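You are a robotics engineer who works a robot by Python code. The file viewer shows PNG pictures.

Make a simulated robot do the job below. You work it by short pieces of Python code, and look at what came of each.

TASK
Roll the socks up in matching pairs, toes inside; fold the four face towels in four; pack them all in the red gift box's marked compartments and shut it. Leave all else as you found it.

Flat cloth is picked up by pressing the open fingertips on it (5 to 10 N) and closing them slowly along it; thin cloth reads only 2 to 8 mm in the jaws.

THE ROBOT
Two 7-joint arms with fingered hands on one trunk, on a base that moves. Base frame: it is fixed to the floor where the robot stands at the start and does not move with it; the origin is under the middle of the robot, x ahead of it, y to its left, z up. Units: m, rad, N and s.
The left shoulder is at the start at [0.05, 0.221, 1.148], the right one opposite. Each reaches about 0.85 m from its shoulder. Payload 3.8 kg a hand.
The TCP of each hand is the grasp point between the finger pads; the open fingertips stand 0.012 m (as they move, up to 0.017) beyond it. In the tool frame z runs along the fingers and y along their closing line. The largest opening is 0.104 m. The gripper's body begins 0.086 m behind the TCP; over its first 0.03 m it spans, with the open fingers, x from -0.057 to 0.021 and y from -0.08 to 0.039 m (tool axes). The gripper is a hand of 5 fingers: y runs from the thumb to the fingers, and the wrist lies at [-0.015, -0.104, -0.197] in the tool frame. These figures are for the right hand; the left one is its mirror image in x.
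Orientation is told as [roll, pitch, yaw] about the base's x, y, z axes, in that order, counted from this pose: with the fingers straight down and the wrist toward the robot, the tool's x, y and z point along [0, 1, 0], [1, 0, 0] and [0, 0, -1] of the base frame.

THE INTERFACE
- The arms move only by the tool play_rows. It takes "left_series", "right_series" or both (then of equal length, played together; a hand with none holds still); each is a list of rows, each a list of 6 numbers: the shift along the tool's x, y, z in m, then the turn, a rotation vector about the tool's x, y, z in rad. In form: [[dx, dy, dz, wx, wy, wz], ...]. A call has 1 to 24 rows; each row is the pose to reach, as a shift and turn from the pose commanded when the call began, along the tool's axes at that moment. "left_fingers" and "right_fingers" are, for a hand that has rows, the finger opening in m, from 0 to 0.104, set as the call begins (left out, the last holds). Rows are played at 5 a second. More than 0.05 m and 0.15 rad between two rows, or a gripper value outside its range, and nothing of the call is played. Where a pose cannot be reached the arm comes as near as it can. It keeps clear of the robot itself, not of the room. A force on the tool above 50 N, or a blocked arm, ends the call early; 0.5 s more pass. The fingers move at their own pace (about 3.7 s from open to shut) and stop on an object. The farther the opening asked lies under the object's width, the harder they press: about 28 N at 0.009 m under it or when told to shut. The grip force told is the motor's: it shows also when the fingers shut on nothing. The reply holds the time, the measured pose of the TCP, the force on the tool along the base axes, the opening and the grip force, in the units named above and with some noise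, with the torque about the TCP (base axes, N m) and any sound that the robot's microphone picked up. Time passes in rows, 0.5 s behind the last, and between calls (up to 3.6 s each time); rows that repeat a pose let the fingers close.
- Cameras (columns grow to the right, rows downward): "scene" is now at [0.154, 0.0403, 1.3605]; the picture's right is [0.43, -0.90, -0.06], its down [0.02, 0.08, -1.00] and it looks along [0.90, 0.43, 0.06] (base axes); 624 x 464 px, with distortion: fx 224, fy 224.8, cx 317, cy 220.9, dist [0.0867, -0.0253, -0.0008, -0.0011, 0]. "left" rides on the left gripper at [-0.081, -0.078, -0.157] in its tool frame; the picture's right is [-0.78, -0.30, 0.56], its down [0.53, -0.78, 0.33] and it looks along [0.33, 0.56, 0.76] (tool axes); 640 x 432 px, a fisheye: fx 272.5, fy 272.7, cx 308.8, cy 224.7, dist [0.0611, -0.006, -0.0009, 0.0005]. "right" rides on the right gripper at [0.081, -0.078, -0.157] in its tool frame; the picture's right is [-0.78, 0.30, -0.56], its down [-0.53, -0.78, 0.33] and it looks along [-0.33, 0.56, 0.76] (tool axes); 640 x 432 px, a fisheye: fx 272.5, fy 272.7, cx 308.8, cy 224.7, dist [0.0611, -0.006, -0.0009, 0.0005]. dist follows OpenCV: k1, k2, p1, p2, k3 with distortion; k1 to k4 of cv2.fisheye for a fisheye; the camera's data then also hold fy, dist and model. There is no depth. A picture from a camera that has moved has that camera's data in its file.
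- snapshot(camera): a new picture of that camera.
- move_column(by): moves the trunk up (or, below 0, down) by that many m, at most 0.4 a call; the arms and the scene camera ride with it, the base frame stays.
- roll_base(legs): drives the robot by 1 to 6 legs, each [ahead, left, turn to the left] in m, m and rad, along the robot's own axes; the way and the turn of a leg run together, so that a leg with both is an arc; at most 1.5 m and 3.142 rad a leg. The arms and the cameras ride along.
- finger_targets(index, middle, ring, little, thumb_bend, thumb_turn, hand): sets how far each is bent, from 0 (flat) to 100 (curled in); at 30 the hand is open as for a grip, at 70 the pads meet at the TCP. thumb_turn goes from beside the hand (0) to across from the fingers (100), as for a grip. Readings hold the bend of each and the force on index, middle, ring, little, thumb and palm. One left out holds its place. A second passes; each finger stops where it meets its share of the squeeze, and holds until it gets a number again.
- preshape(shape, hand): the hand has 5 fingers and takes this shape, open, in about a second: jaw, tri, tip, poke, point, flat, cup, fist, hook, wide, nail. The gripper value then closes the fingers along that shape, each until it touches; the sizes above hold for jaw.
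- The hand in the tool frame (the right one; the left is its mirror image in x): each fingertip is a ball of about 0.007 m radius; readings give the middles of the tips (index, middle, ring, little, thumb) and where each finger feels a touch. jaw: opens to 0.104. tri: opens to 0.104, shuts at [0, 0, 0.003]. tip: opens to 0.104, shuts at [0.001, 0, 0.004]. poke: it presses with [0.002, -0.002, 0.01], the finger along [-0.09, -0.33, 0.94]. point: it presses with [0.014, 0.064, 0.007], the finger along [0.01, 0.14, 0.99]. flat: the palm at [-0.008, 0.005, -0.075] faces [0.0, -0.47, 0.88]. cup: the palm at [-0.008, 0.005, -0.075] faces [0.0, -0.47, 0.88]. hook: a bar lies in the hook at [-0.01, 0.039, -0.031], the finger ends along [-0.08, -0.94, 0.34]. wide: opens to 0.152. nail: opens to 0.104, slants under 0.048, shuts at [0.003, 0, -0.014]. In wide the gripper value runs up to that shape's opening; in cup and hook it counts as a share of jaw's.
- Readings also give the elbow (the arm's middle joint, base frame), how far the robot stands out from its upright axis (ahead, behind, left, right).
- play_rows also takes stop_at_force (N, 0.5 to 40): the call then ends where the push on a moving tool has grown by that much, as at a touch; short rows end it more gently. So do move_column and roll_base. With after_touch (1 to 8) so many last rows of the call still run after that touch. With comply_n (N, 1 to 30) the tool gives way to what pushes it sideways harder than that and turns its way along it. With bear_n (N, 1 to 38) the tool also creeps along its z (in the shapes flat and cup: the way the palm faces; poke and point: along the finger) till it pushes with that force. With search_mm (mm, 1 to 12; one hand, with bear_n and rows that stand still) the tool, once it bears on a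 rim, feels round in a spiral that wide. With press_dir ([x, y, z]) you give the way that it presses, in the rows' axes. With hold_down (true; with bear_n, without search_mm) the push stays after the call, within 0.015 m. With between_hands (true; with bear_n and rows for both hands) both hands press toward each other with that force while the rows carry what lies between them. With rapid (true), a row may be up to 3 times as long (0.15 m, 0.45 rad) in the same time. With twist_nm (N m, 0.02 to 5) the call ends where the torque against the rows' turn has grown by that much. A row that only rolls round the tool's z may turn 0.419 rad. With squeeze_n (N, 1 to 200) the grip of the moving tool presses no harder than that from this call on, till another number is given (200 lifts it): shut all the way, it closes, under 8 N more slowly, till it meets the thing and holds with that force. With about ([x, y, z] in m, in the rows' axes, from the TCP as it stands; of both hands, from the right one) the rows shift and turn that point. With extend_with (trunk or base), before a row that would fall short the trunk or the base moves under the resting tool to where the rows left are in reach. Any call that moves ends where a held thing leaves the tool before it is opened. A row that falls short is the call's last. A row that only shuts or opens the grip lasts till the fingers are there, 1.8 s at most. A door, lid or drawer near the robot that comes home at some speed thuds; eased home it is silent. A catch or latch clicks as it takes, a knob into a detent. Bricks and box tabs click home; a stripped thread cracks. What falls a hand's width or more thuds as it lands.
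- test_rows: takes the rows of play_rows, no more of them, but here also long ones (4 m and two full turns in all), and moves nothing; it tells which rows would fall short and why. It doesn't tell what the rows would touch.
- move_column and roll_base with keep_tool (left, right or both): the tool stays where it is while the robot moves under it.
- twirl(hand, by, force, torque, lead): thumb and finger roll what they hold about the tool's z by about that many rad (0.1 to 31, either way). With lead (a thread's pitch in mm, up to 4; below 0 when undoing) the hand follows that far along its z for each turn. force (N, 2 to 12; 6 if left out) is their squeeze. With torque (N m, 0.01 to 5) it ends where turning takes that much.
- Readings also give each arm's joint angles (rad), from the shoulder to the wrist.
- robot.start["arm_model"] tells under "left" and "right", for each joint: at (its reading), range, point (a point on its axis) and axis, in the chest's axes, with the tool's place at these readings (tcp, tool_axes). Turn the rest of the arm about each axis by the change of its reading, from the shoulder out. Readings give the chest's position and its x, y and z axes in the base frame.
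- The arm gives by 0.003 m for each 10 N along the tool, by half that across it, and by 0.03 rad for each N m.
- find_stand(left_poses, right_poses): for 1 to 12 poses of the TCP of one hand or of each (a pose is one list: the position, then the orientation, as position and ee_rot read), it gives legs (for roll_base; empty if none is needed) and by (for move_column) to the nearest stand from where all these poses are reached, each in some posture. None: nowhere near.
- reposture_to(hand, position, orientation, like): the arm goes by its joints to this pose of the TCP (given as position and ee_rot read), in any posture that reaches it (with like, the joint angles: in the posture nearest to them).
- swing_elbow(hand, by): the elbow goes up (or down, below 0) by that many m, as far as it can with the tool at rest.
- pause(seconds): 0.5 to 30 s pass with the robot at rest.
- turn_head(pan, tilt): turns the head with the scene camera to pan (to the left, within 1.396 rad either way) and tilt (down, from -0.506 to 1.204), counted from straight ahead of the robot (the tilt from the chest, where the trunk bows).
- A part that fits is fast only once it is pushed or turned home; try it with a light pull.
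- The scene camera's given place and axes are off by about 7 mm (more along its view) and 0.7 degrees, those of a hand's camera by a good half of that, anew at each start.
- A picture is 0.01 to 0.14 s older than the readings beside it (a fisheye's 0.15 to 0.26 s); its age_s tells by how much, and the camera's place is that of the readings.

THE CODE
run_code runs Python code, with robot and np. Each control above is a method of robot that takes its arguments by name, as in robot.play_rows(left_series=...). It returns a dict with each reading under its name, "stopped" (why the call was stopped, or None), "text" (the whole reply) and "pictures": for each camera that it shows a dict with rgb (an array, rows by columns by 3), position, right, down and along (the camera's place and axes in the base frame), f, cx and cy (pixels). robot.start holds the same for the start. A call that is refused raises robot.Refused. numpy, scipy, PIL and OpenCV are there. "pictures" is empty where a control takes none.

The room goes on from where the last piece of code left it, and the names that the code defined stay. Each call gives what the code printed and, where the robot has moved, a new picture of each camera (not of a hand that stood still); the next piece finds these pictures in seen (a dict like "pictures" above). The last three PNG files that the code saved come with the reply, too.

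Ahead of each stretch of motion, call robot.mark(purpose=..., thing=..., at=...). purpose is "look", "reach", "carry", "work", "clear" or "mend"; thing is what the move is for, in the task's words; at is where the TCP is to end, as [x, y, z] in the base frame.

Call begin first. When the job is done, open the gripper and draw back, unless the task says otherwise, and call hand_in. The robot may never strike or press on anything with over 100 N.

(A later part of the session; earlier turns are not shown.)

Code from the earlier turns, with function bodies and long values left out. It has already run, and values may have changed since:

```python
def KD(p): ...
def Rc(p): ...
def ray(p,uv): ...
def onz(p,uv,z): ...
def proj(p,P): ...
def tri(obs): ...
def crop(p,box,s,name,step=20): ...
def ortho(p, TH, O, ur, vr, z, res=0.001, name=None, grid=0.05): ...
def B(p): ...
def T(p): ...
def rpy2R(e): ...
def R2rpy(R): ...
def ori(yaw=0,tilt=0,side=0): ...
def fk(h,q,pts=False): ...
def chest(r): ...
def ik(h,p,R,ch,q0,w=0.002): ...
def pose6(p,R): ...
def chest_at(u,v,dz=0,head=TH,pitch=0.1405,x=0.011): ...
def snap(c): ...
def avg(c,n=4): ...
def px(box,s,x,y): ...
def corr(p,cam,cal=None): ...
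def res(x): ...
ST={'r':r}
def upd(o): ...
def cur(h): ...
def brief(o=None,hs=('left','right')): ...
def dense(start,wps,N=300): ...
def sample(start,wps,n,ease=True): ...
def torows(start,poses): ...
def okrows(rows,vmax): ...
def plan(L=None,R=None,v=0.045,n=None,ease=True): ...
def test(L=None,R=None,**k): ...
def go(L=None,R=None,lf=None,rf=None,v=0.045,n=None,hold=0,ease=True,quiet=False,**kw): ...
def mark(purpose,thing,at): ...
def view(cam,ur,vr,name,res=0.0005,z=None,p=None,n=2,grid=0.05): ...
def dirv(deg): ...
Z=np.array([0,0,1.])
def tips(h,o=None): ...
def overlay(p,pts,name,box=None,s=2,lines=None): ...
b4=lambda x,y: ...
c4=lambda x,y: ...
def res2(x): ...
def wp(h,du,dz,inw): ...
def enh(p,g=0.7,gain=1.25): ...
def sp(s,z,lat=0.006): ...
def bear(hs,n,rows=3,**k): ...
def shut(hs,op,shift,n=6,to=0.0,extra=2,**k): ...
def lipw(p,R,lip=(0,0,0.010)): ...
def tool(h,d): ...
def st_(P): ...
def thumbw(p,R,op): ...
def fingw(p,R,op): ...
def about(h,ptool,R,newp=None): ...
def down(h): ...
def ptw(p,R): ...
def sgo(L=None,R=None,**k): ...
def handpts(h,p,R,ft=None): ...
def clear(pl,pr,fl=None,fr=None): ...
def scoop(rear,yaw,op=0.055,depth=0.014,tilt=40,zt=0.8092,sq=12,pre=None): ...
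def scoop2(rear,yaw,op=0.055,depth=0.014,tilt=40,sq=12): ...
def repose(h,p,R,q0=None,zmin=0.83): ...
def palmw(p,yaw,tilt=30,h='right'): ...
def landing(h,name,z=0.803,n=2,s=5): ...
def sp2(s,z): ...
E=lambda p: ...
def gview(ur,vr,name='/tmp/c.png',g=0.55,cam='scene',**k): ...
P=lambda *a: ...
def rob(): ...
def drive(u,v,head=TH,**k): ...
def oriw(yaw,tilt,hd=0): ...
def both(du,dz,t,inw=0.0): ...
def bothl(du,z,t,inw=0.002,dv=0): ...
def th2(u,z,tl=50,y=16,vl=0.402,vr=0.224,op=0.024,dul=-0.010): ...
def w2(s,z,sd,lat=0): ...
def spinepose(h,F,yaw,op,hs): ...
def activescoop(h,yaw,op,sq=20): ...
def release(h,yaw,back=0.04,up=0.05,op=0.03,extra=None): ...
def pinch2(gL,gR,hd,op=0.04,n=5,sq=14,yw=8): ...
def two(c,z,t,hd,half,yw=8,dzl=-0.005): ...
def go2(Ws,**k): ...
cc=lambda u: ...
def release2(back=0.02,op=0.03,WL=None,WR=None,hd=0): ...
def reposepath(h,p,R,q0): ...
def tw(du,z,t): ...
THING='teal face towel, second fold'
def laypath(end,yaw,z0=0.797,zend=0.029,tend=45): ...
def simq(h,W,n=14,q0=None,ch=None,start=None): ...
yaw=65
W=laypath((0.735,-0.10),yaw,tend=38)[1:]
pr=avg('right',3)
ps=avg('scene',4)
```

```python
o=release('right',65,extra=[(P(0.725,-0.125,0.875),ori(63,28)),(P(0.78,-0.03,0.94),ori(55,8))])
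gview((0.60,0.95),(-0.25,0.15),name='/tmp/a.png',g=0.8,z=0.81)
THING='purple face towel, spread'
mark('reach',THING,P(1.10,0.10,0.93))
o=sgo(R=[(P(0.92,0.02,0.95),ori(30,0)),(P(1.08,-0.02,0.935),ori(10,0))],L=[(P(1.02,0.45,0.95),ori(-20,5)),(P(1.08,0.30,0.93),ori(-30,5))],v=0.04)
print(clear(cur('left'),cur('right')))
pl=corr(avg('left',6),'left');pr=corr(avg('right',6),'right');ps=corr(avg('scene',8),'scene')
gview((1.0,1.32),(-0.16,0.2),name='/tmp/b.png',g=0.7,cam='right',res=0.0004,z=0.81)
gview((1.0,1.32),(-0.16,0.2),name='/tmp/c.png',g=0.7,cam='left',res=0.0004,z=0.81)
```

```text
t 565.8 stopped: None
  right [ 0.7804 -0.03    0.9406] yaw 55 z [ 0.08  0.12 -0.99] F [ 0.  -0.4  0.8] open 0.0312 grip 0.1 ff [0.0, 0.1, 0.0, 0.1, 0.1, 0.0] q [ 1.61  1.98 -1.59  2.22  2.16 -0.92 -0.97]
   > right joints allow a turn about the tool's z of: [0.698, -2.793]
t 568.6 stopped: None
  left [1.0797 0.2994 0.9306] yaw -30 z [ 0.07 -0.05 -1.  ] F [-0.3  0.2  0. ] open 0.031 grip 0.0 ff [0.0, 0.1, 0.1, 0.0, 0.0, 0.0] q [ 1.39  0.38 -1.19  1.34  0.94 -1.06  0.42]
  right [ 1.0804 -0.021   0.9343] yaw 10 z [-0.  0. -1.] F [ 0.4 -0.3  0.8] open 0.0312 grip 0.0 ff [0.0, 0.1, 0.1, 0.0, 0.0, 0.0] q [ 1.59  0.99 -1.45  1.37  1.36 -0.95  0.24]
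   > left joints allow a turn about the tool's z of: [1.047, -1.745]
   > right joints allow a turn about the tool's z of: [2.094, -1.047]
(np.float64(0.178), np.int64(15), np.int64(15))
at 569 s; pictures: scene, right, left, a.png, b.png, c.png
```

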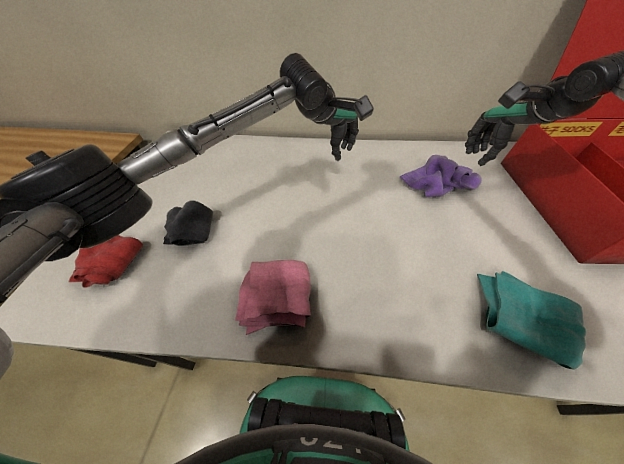

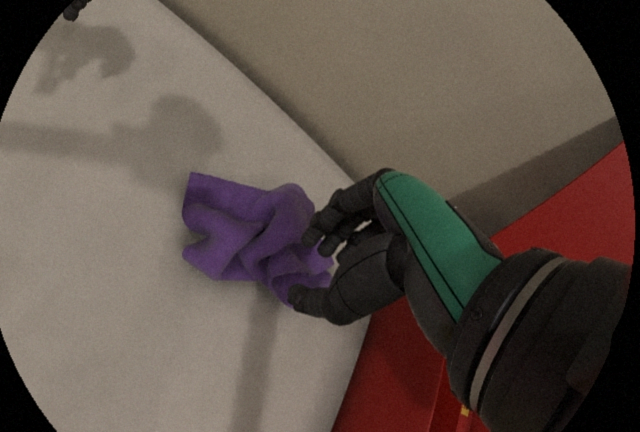

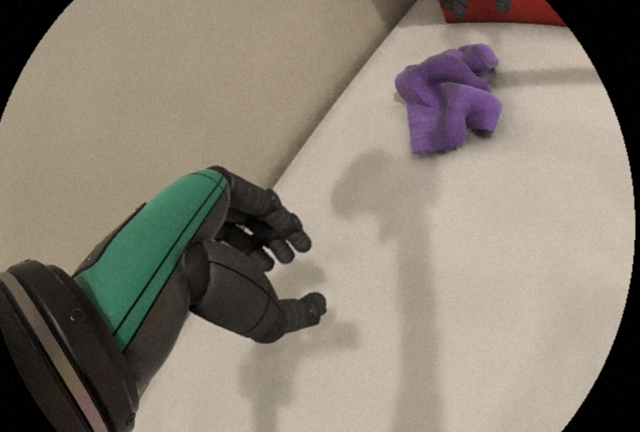

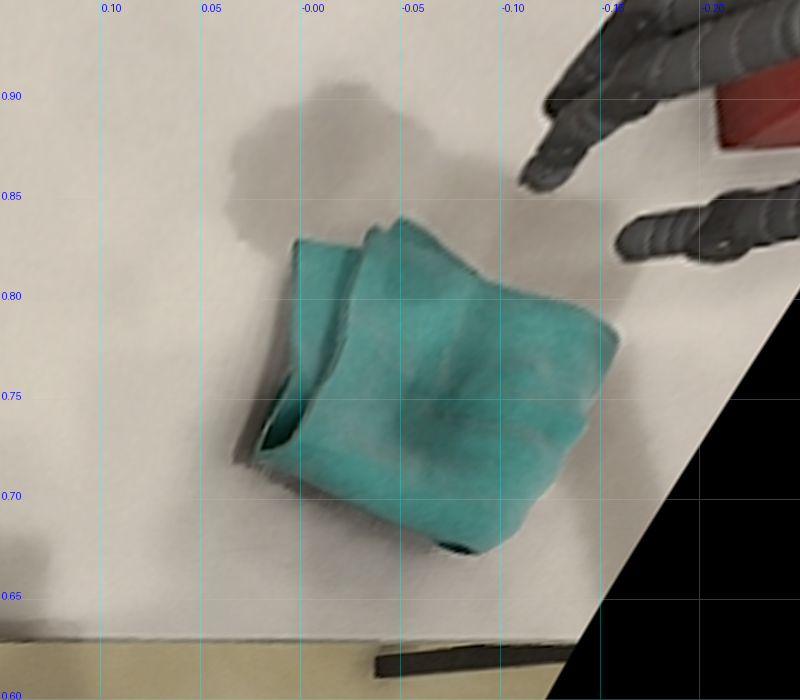

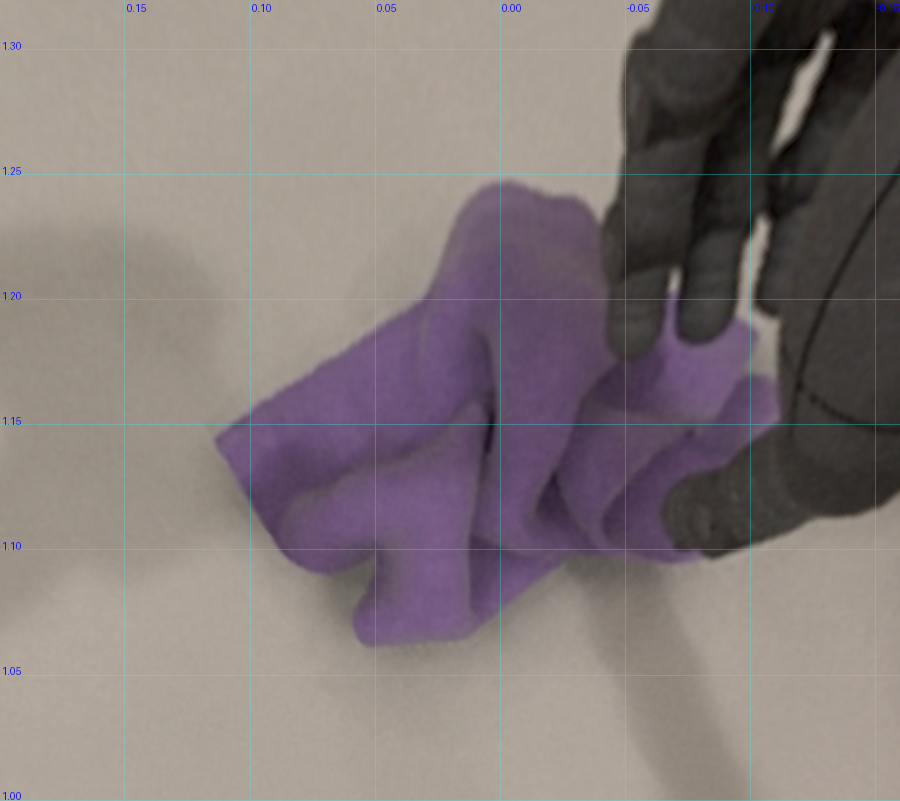

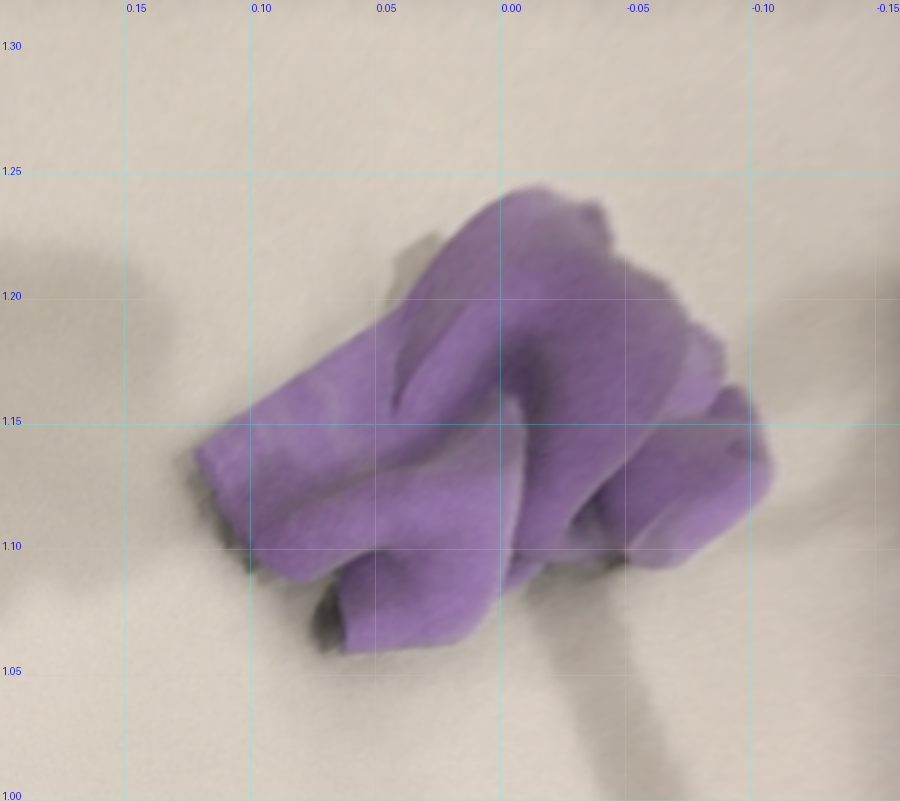

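```python
crop(enh(pl,0.6,1.2),(385,35,515,165),8,'/tmp/a.png',step=10)
crop(enh(pr,0.55,1.3),(170,160,350,320),6,'/tmp/b.png',step=10)
crop(enh(ps,0.7,1.15),(392,145,492,205),11,'/tmp/c.png',step=10)
```

```text
at 569 s; pictures: a.png, b.png, c.png
```

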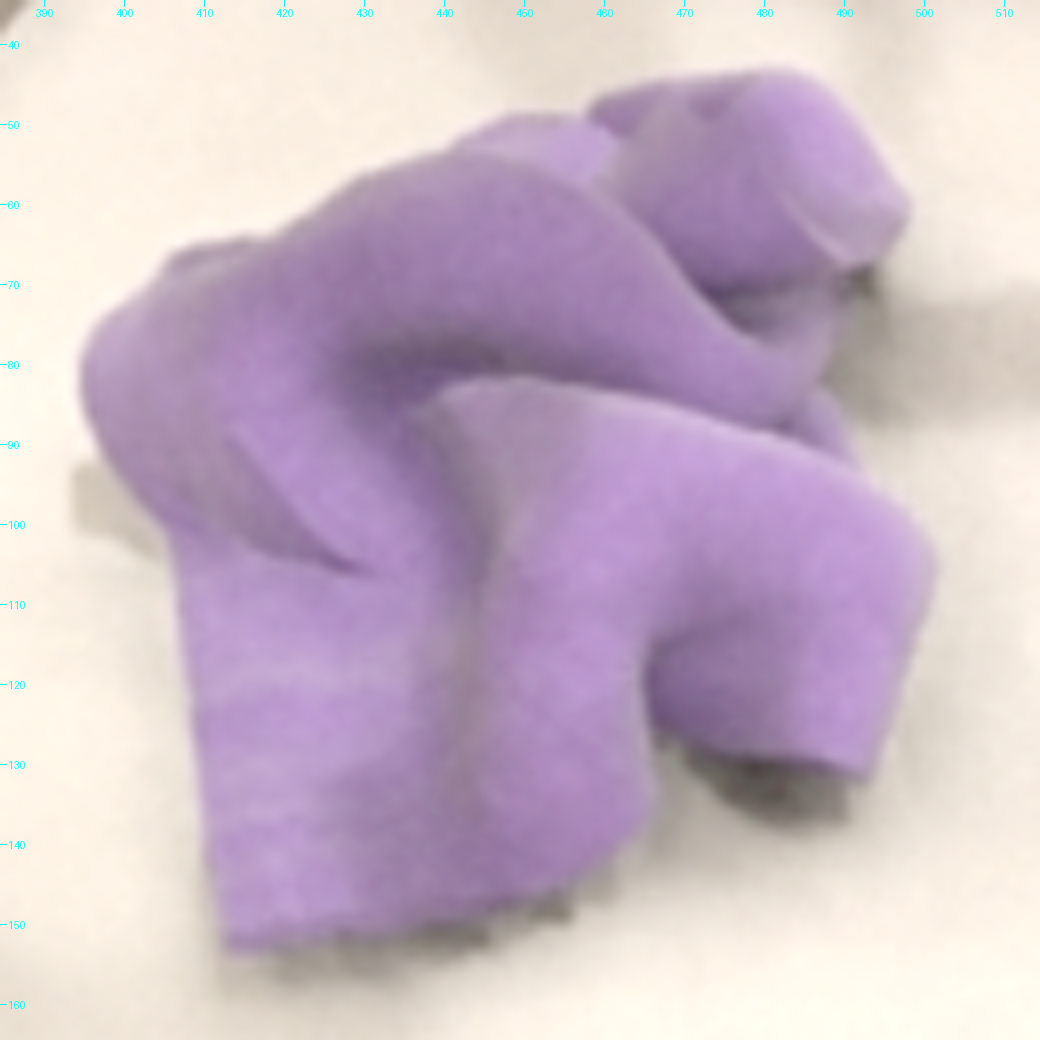

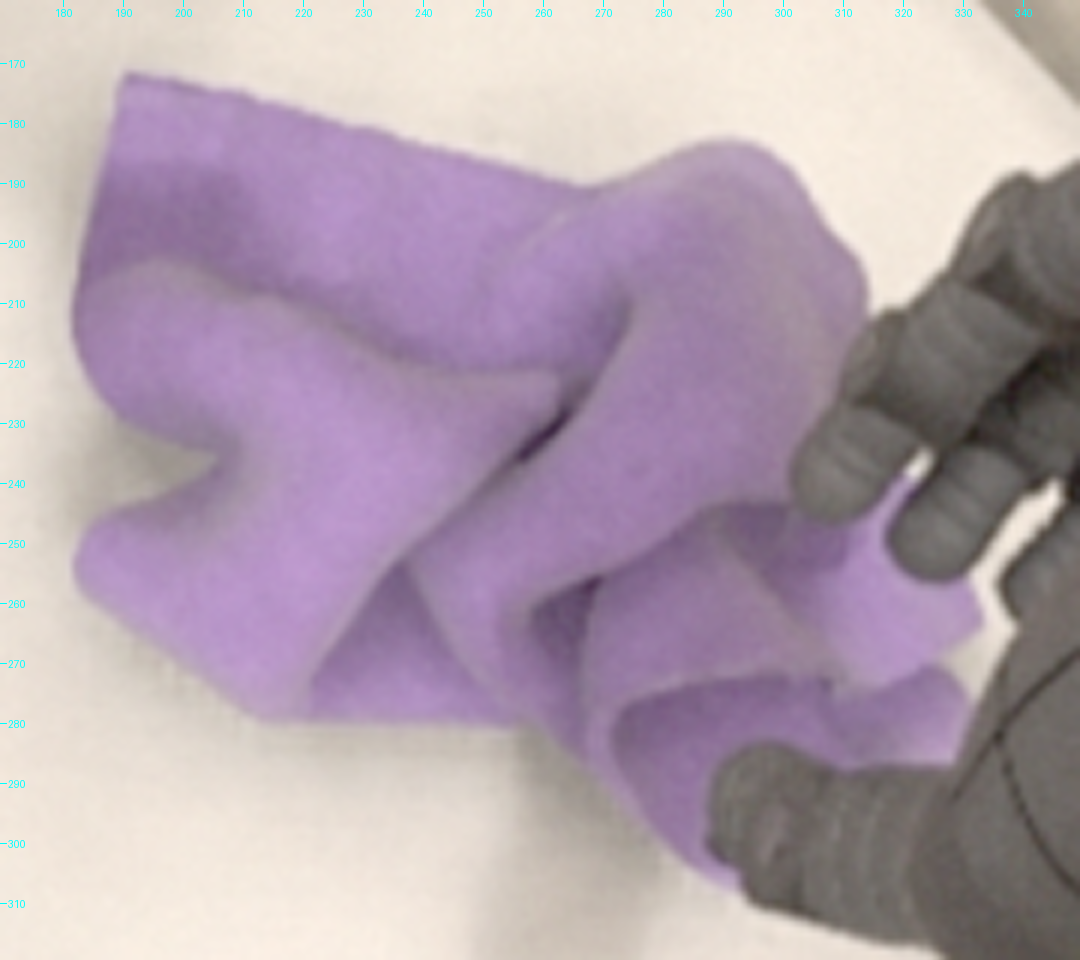

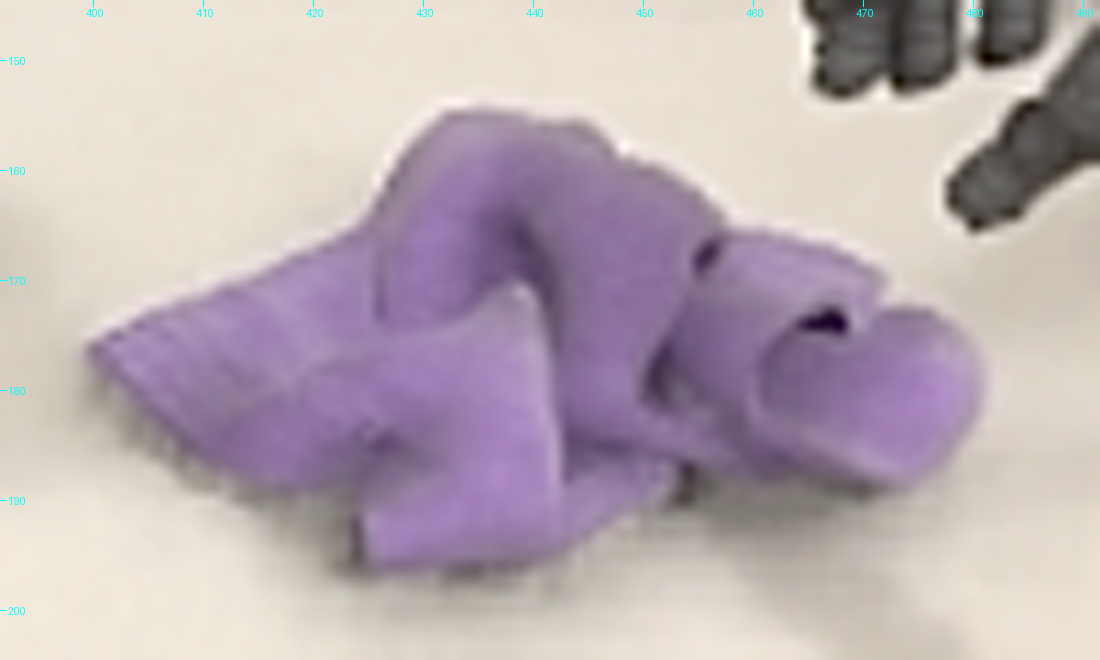

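```python
X,e=tri([(pl,(412.5,153)),(pr,(190,171.5)),(ps,(399.5,176))]);print(T(X),e)
for nm,a,b in [('valley',(443,145),(184,203)),('ridge',(458,135),(192,215))]:
    X,e=tri([(pl,a),(pr,b)]);print(nm,T(X),e)
for yaw in (90,80,70,60):
    print(yaw);test(R=[(P(1.12,0.05,0.88),ori(yaw-15,0)),(P(1.14,0.077,0.817),ori(yaw,0))])
print(ST['r']['text'][-900:])
```

```text
[1.1473 0.1163 0.8023] [0.0016, 0.001, 0.0014]
valley [1.1134 0.0939 0.8013] [0.0002, 0.0002]
ridge [1.103  0.0766 0.8064] [0.0033, 0.0033]
90
12 rows: right hand would fall short: row 9, 10, 11, 12 (row 9: the arm is stretched; short by 0.017 m and 0.14 rad; the last pose is in reach with the trunk moved by -0.15 m; with extend_with the robot looks for a place from which the rows are in reach)
right fingertips at the last pose, as now bent (base frame): [[0.89, 0.709, 0.813], [0.904, 0.718, 0.813], [0.918, 0.729, 0.817], [0.93, 0.738, 0.829], [0.92, 0.675, 0.814]]
80
11 rows: right hand would fall short: row 9, 10, 11 (row 9: the arm is stretched; short by 0.03 m and 0.14 rad; the last pose is in reach with the trunk moved by -0.15 m; with extend_with the robot looks for a place from which the rows are in reach)
right fingertips at the last pose, as now bent (base frame): [[0.893, 0.712, 0.813], [0.908, 0.718, 0.813], [0.924, 0.726, 0.817], [0.937, 0.733, 0.829], [0.916, 0.673, 0.814]]
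70
10 rows: right hand would fall short: row 8, 9, 10 (row 8: the arm is stretched; short by 0.01 m and 0.035 rad; the last pose is in reach with the trunk moved by -0.2 m; with extend_with the robot looks for a place from which the rows are in reach)
right fingertips at the last pose, as now bent (base frame): [[0.896, 0.714, 0.813], [0.913, 0.718, 0.813], [0.929, 0.723, 0.817], [0.943, 0.727, 0.829], [0.913, 0.672, 0.814]]
60
8 rows: right hand would fall short: row 7, 8 (row 7: the arm is stretched; short by 0.015 m and 0.052 rad; the last pose is in reach with the trunk moved by -0.15 m; with extend_with the robot looks for a place from which the rows are in reach)
right fingertips at the last pose, as now bent (base frame): [[0.9, 0.716, 0.813], [0.917, 0.717, 0.813], [0.934, 0.719, 0.817], [0.949, 0.721, 0.829], [0.909, 0.671, 0.814]]
_contact_force: [0.5, 0.0, 0.8]
right_moment: [-0.06, 0.1, 0.04]
right_opening: 0.0312
right_grasp_force: 0.0
right_shape: jaw
right_bend: [58.0, 58.0, 59.0, 59.0, 58.0, 100.0]
right_finger forces: [0.0, 0.1, 0.1, 0.0, 0.0, 0.0]
right_fingertips: [[0.0058, 0.0222, 0.0039], [-0.0109, 0.022, 0.0035], [-0.0296, 0.0224, 0.0], [-0.0431, 0.0238, -0.012], [-0.0013, -0.0226, 0.0025]]
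right_joint angles: [1.59, 0.993, -1.452, 1.37, 1.361, -0.948, 0.241]
right_elbow: [0.6341, 0.2463, 1.132]
left joints allow a turn about the tool's z of: [1.047, -1.745]
right joints allow a turn about the tool's z of: [2.094, -1.047]
trunk travel left (down, up): [-0.228, 0.228]
robot x, y, heading: [0.192, 0.4931, 0.58]
stands out: [0.71, 0.35, 0.38, 0.52]
chest position: [0.2006, 0.4999, 1.1554]
chest axes: [[0.8285, 0.543, -0.1373], [-0.5482, 0.8364, 0.0], [0.1148, 0.0752, 0.9905]]
head pan, tilt: [0.101, 0.75]
at 569 s; pictures: scene
```

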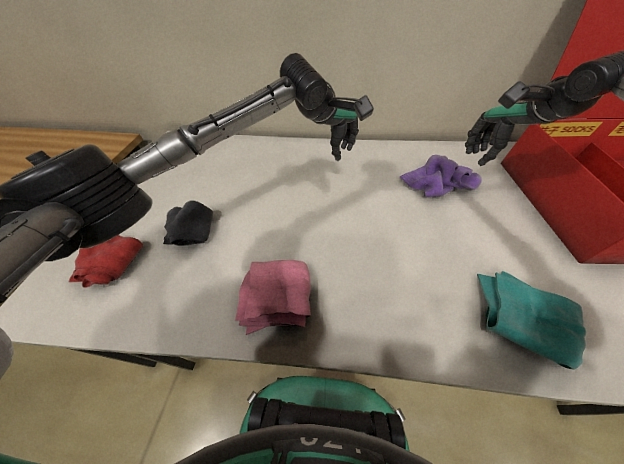

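```python
g=P(1.1325,0.0795,0);Rk=ori(40,0);op=0.032
mark('reach',THING,g+Z*0.817)
o=sgo(R=[(P(1.115,0.05,0.88),ori(32,0)),(g+Z*0.85,Rk),(g+Z*0.832,Rk)],rf=op,v=0.03)
print(clear(cur('left'),cur('right')))
landing('right','/tmp/b.png')
crop(enh(avg('left',3),0.6,1.2),(365,25,535,195),6,'/tmp/a.png',step=10)
```

```text
t 571.0 stopped: None
  right [1.1326 0.08   0.8315] yaw 40 z [ 0.  0. -1.] F [ 0.1 -0.3  1.1] open 0.0326 grip 0.1 ff [0.0, 0.0, 0.1, 0.1, 0.0, 0.1] q [ 1.41  0.53 -1.34  0.76  1.71 -0.88 -0.64]
   > right joints allow a turn about the tool's z of: [1.92, -0.175]
(np.float64(0.152), np.int64(2), np.int64(1))
at 571 s; pictures: scene, right, b.png, a.png
```

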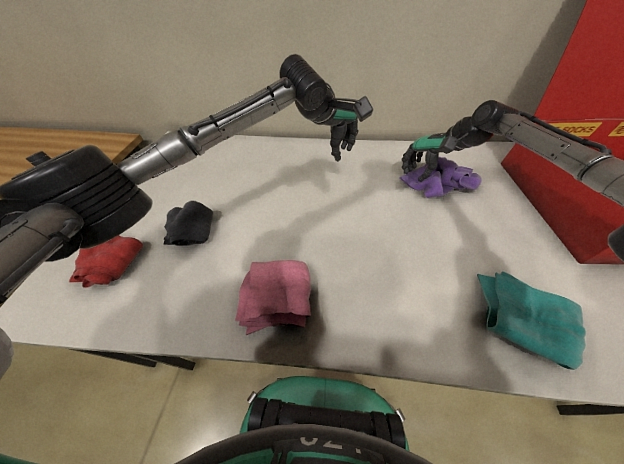

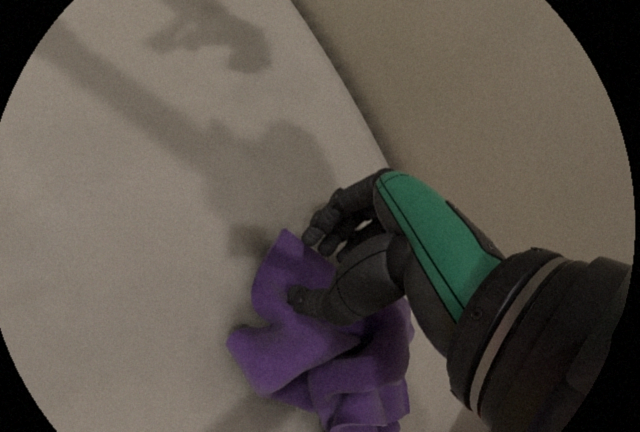

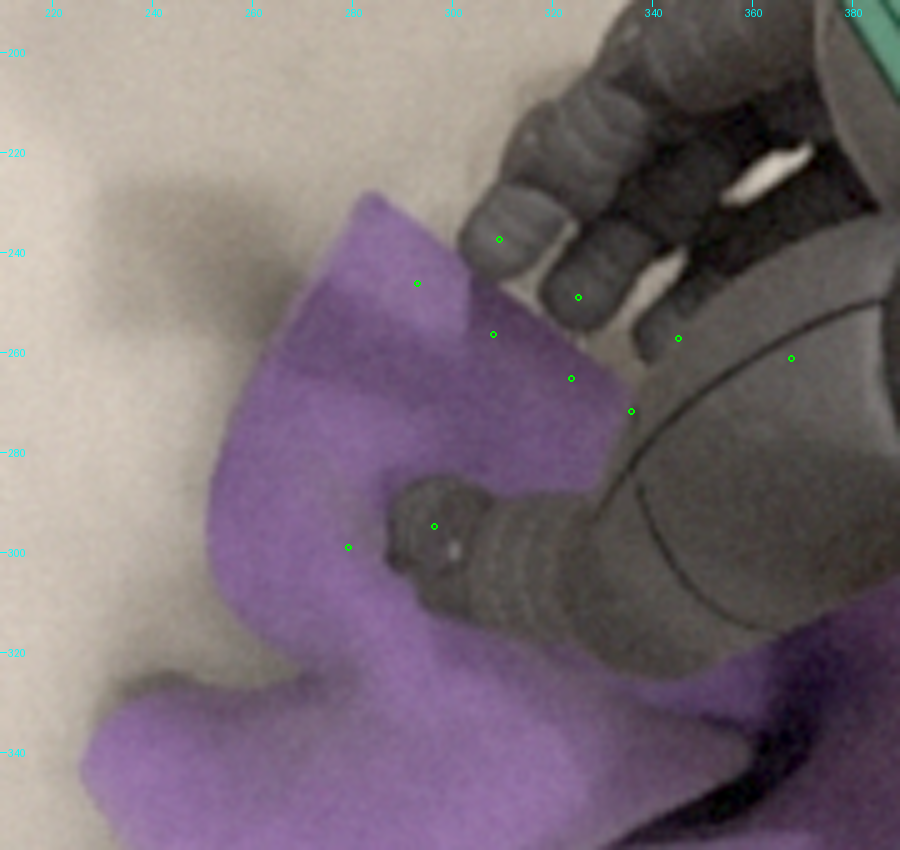

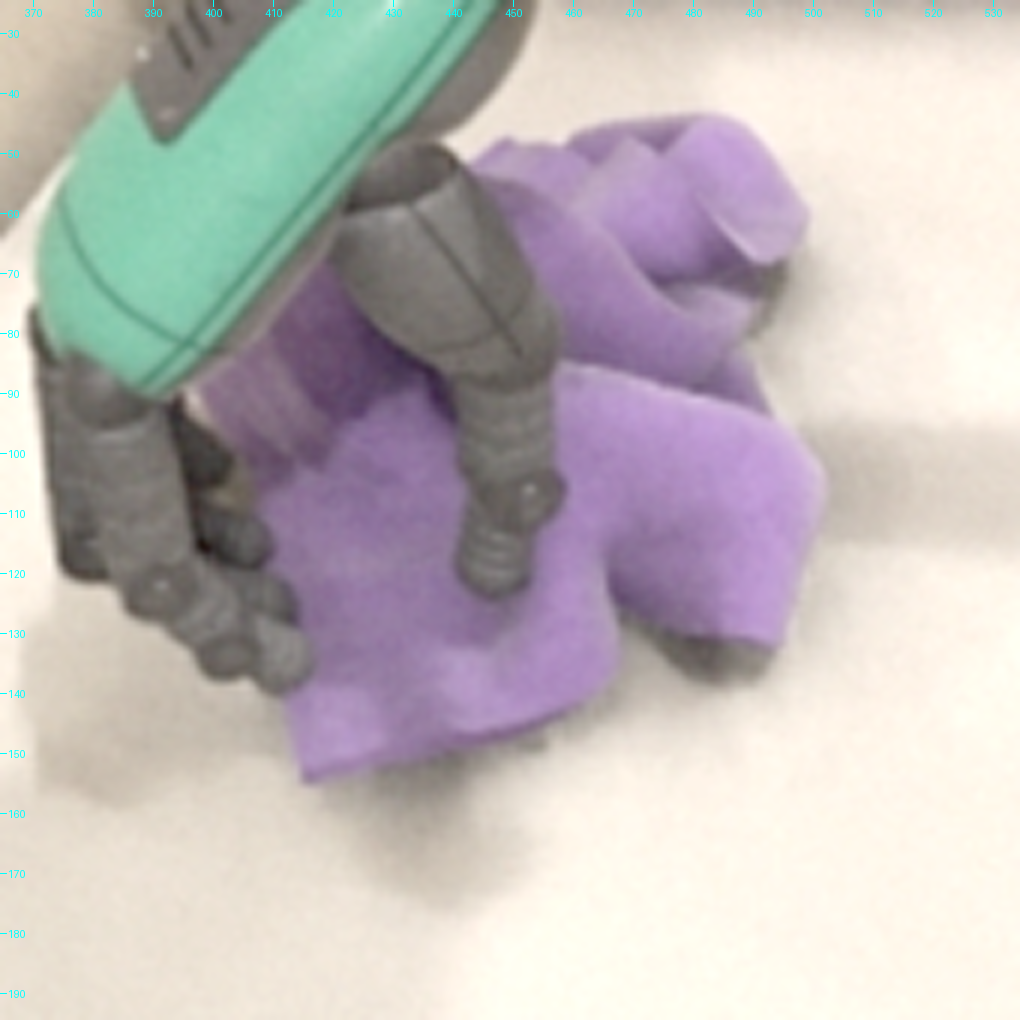

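```python
g=g-dirv(40)*0.003
mark('work',THING,g+Z*0.817)
o=sgo(R=[(g+Z*0.8205,Rk)],v=0.01,quiet=True)
o=bear(('right',),6,4);print(tips('right').round(4))
o=shut(('right',),op,0.0,n=6,extra=3,squeeze_n=24);brief(o,['right'])
crop(enh(avg('left',3),0.6,1.2),(365,25,535,195),6,'/tmp/a.png',step=10)
W=[(g+P(-0.005,0,0.88),Rk),(P(1.09,0.07,1.02),ori(40,8)),(P(1.04,0.14,1.17),ori(40,25))]
test(R=W)
```

```text
[[1.1443 0.097  0.813 ]
 [1.1548 0.0839 0.8139]
 [1.167  0.071  0.8171]
 [1.1769 0.0605 0.8288]
 [1.1119 0.0629 0.8137]]
t 576.7 stopped: None
  right [1.1303 0.078  0.8181] yaw 40 z [-0.  0. -1.] F [-0.5 -0.3  5.3] open 0.0 grip 23.7 ff [0.1, 0.1, 0.1, 0.0, 0.0, 0.1] q [ 1.39  0.51 -1.33  0.72  1.72 -0.88 -0.67]
   > right joints allow a turn about the tool's z of: [1.92, -0.175]
11 rows: every row is in reach
right fingertips at the last pose, as now bent (base frame): [[0.783, 0.698, 1.164], [0.803, 0.693, 1.164], [0.815, 0.683, 1.167], [0.829, 0.676, 1.179], [0.79, 0.685, 1.159]]
at 577 s; pictures: scene, right, a.png
```

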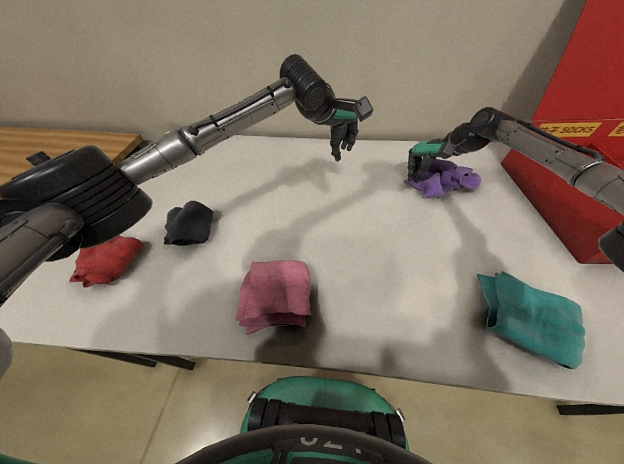

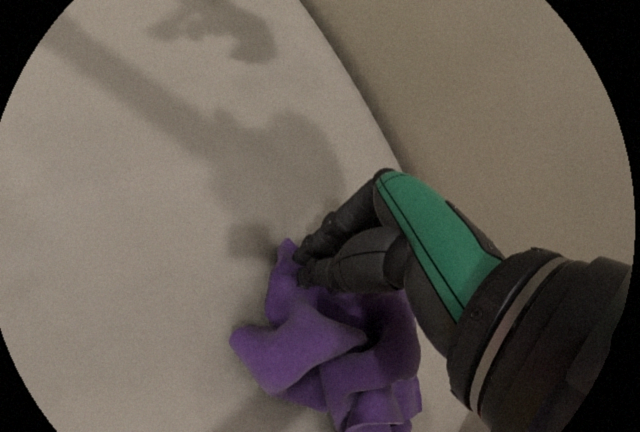

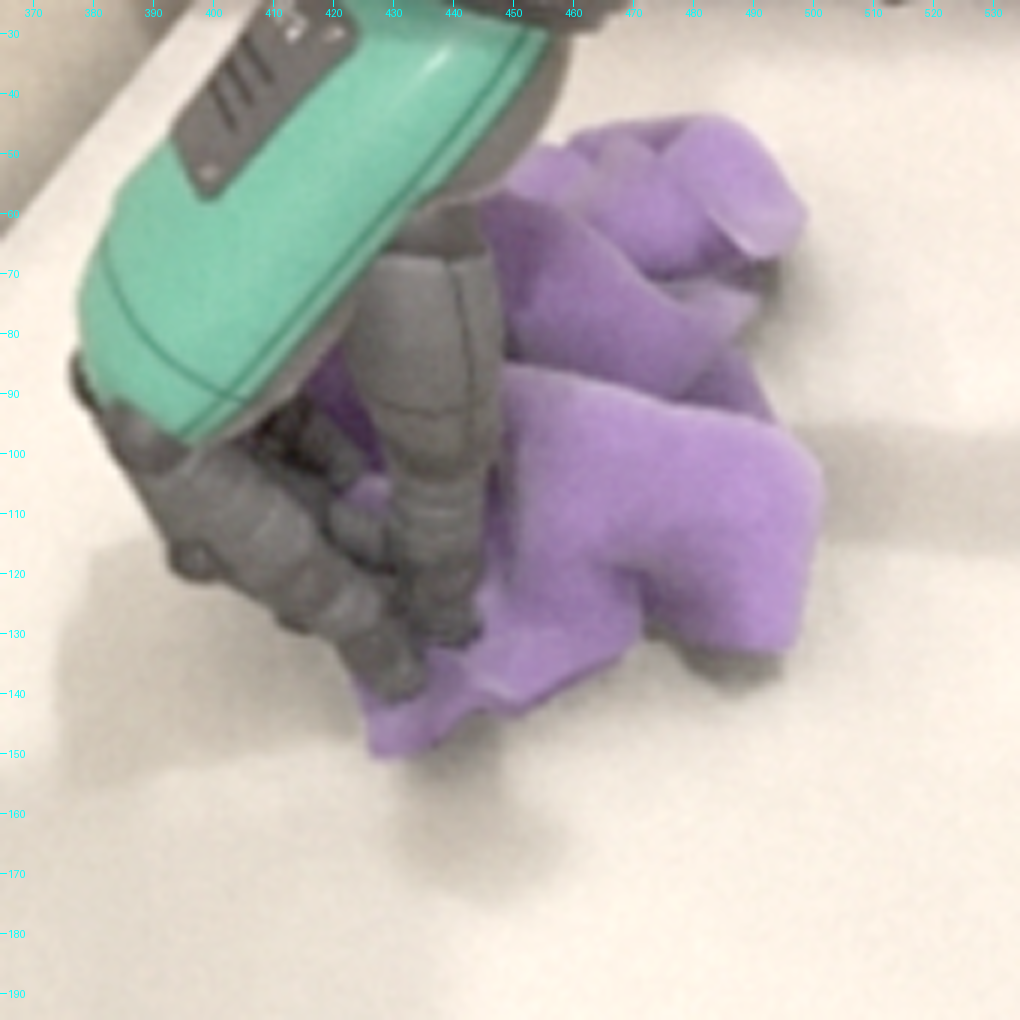

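```python
mark('work',THING,W[-1][0])
print(T(ori(0,0,45)[:,2]),T(ori(0,0,45)[:,1]))
WL=[(P(1.05,0.34,0.94),ori(-25,8,-15)),(P(1.02,0.38,0.96),ori(-20,15,-35))]
print([clear(a,b)[0] for a,b in zip(sample(cur('left'),WL,8),sample(cur('right'),W,8))])
o=sgo(R=W[:1],v=0.02,quiet=True)
crop(enh(avg('left',3),0.6,1.2),(365,0,565,195),5,'/tmp/a.png',step=10)
```

```text
[ 0.      0.7071 -0.7071] [ 1. -0.  0.]
[np.float64(0.159), np.float64(0.169), np.float64(0.199), np.float64(0.228), np.float64(0.254), np.float64(0.261), np.float64(0.263), np.float64(0.263)]
at 578 s; pictures: scene, right, a.png
```

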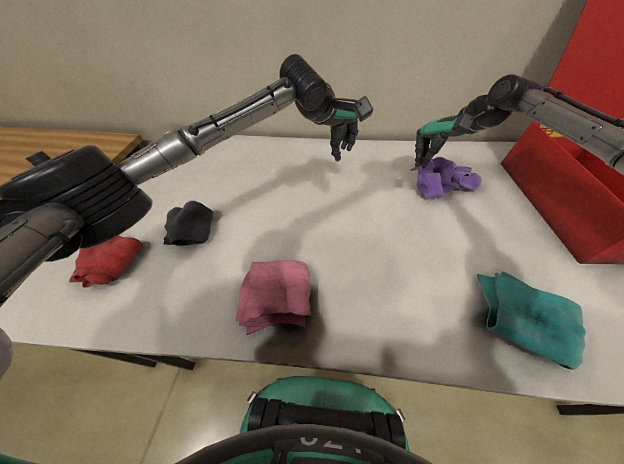

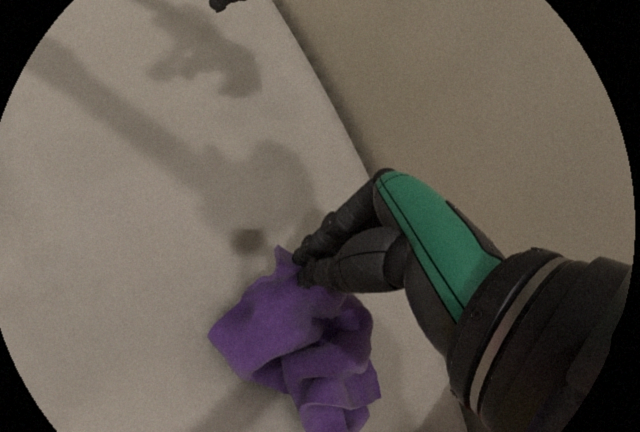

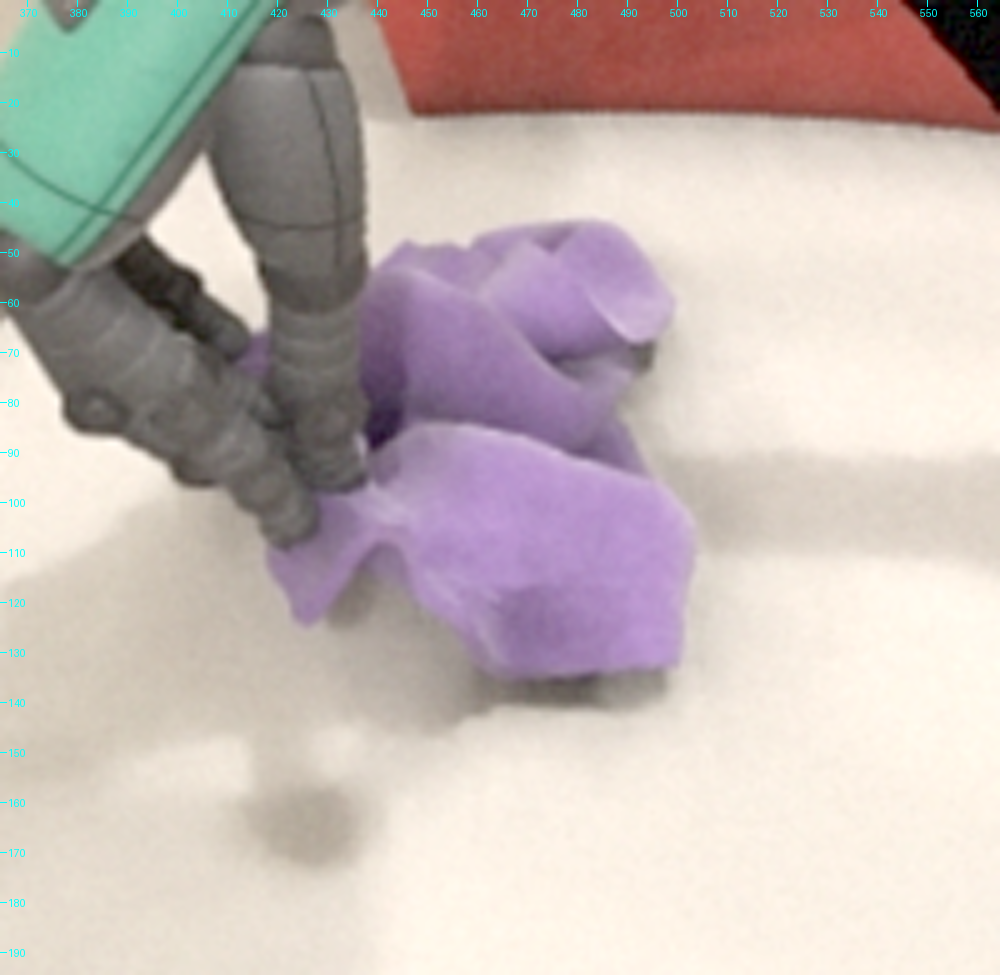

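```python
W=[(P(1.09,0.07,1.02),ori(40,6)),(P(1.04,0.14,1.185),ori(40,18))]
o=sgo(R=W,L=WL,v=0.03)
pl=corr(avg('left',4),'left');pr=corr(avg('right',4),'right');ps=corr(avg('scene',6),'scene')
crop(enh(ps,0.7,1.15),(330,0,530,230),4,'/tmp/c.png')
```

```text
t 581.4 stopped: None
  left [1.0208 0.3806 0.9601] yaw -20 z [ 0.   -0.61 -0.79] F [-0.3  0.1  0. ] open 0.031 grip 0.2 ff [0.0, 0.1, 0.0, 0.0, 0.0, 0.0] q [ 1.03  0.84 -0.88  1.7   1.46 -0.71  0.34]
  right [1.0392 0.1421 1.1842] yaw 40 z [ 0.24  0.2  -0.95] F [-0.1 -0.3  0.4] open 0.0 grip 24.0 ff [0.1, 0.0, 0.0, 0.0, 0.0, 0.0] q [ 1.82  0.9  -1.18  1.55  1.66 -1.1  -0.02]
   > left joints allow a turn about the tool's z of: [1.745, -2.967]
   > right joints allow a turn about the tool's z of: [2.793, -1.396]
at 586 s; pictures: scene, right, left, c.png
```

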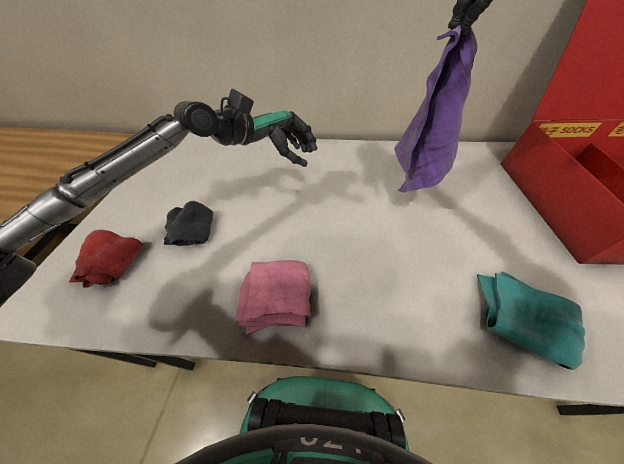

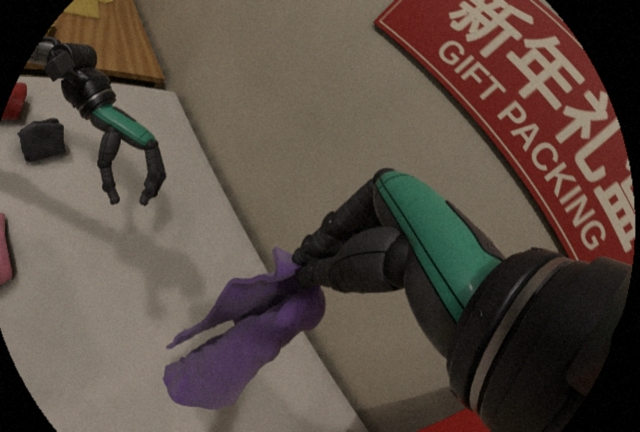

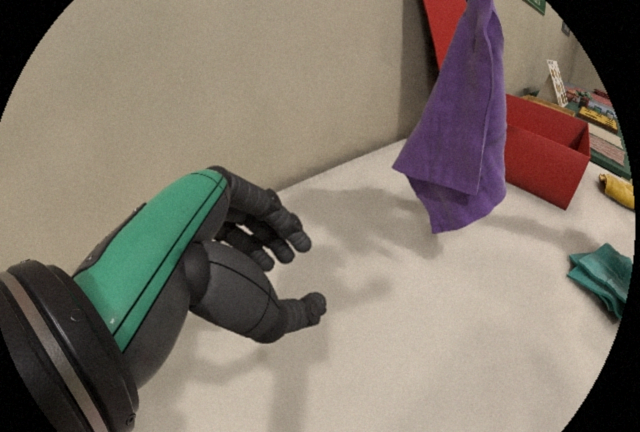

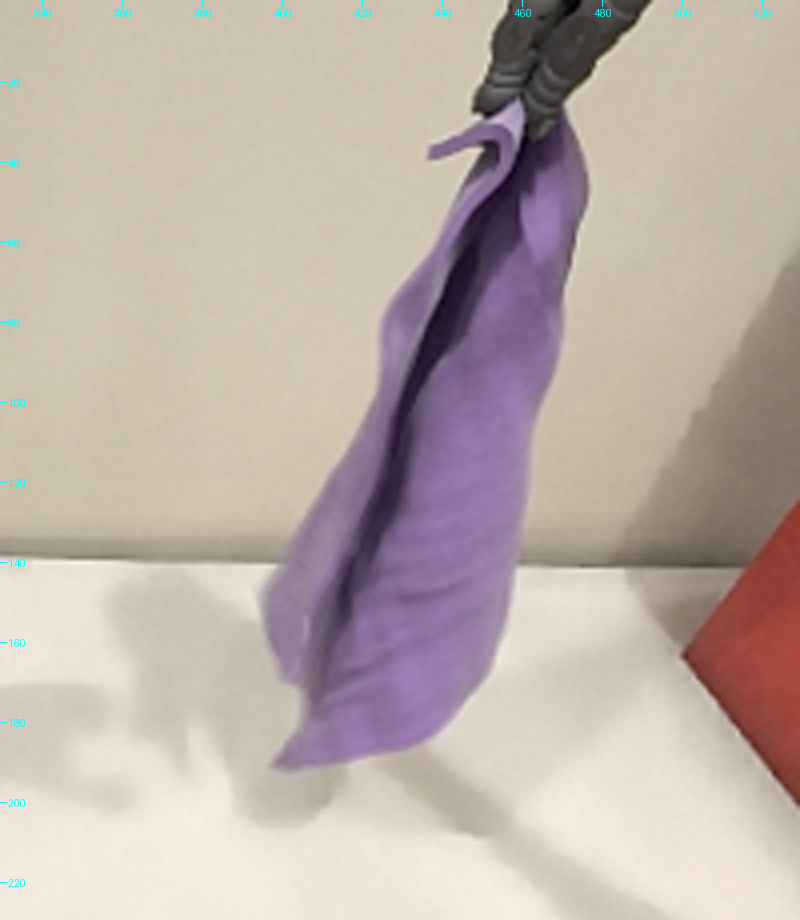

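```python
pl=corr(avg('left',5),'left');pr=corr(avg('right',5),'right');ps=corr(avg('scene',6),'scene')
crop(enh(pl,0.65,1.2),(370,0,540,250),4,'/tmp/a.png',step=10)
crop(enh(pr,0.55,1.3),(150,235,345,425),5,'/tmp/b.png',step=10)
crop(enh(ps,0.7,1.15),(370,10,500,210),5,'/tmp/c.png',step=10)
```

```text
at 587 s; pictures: a.png, b.png, c.png
```

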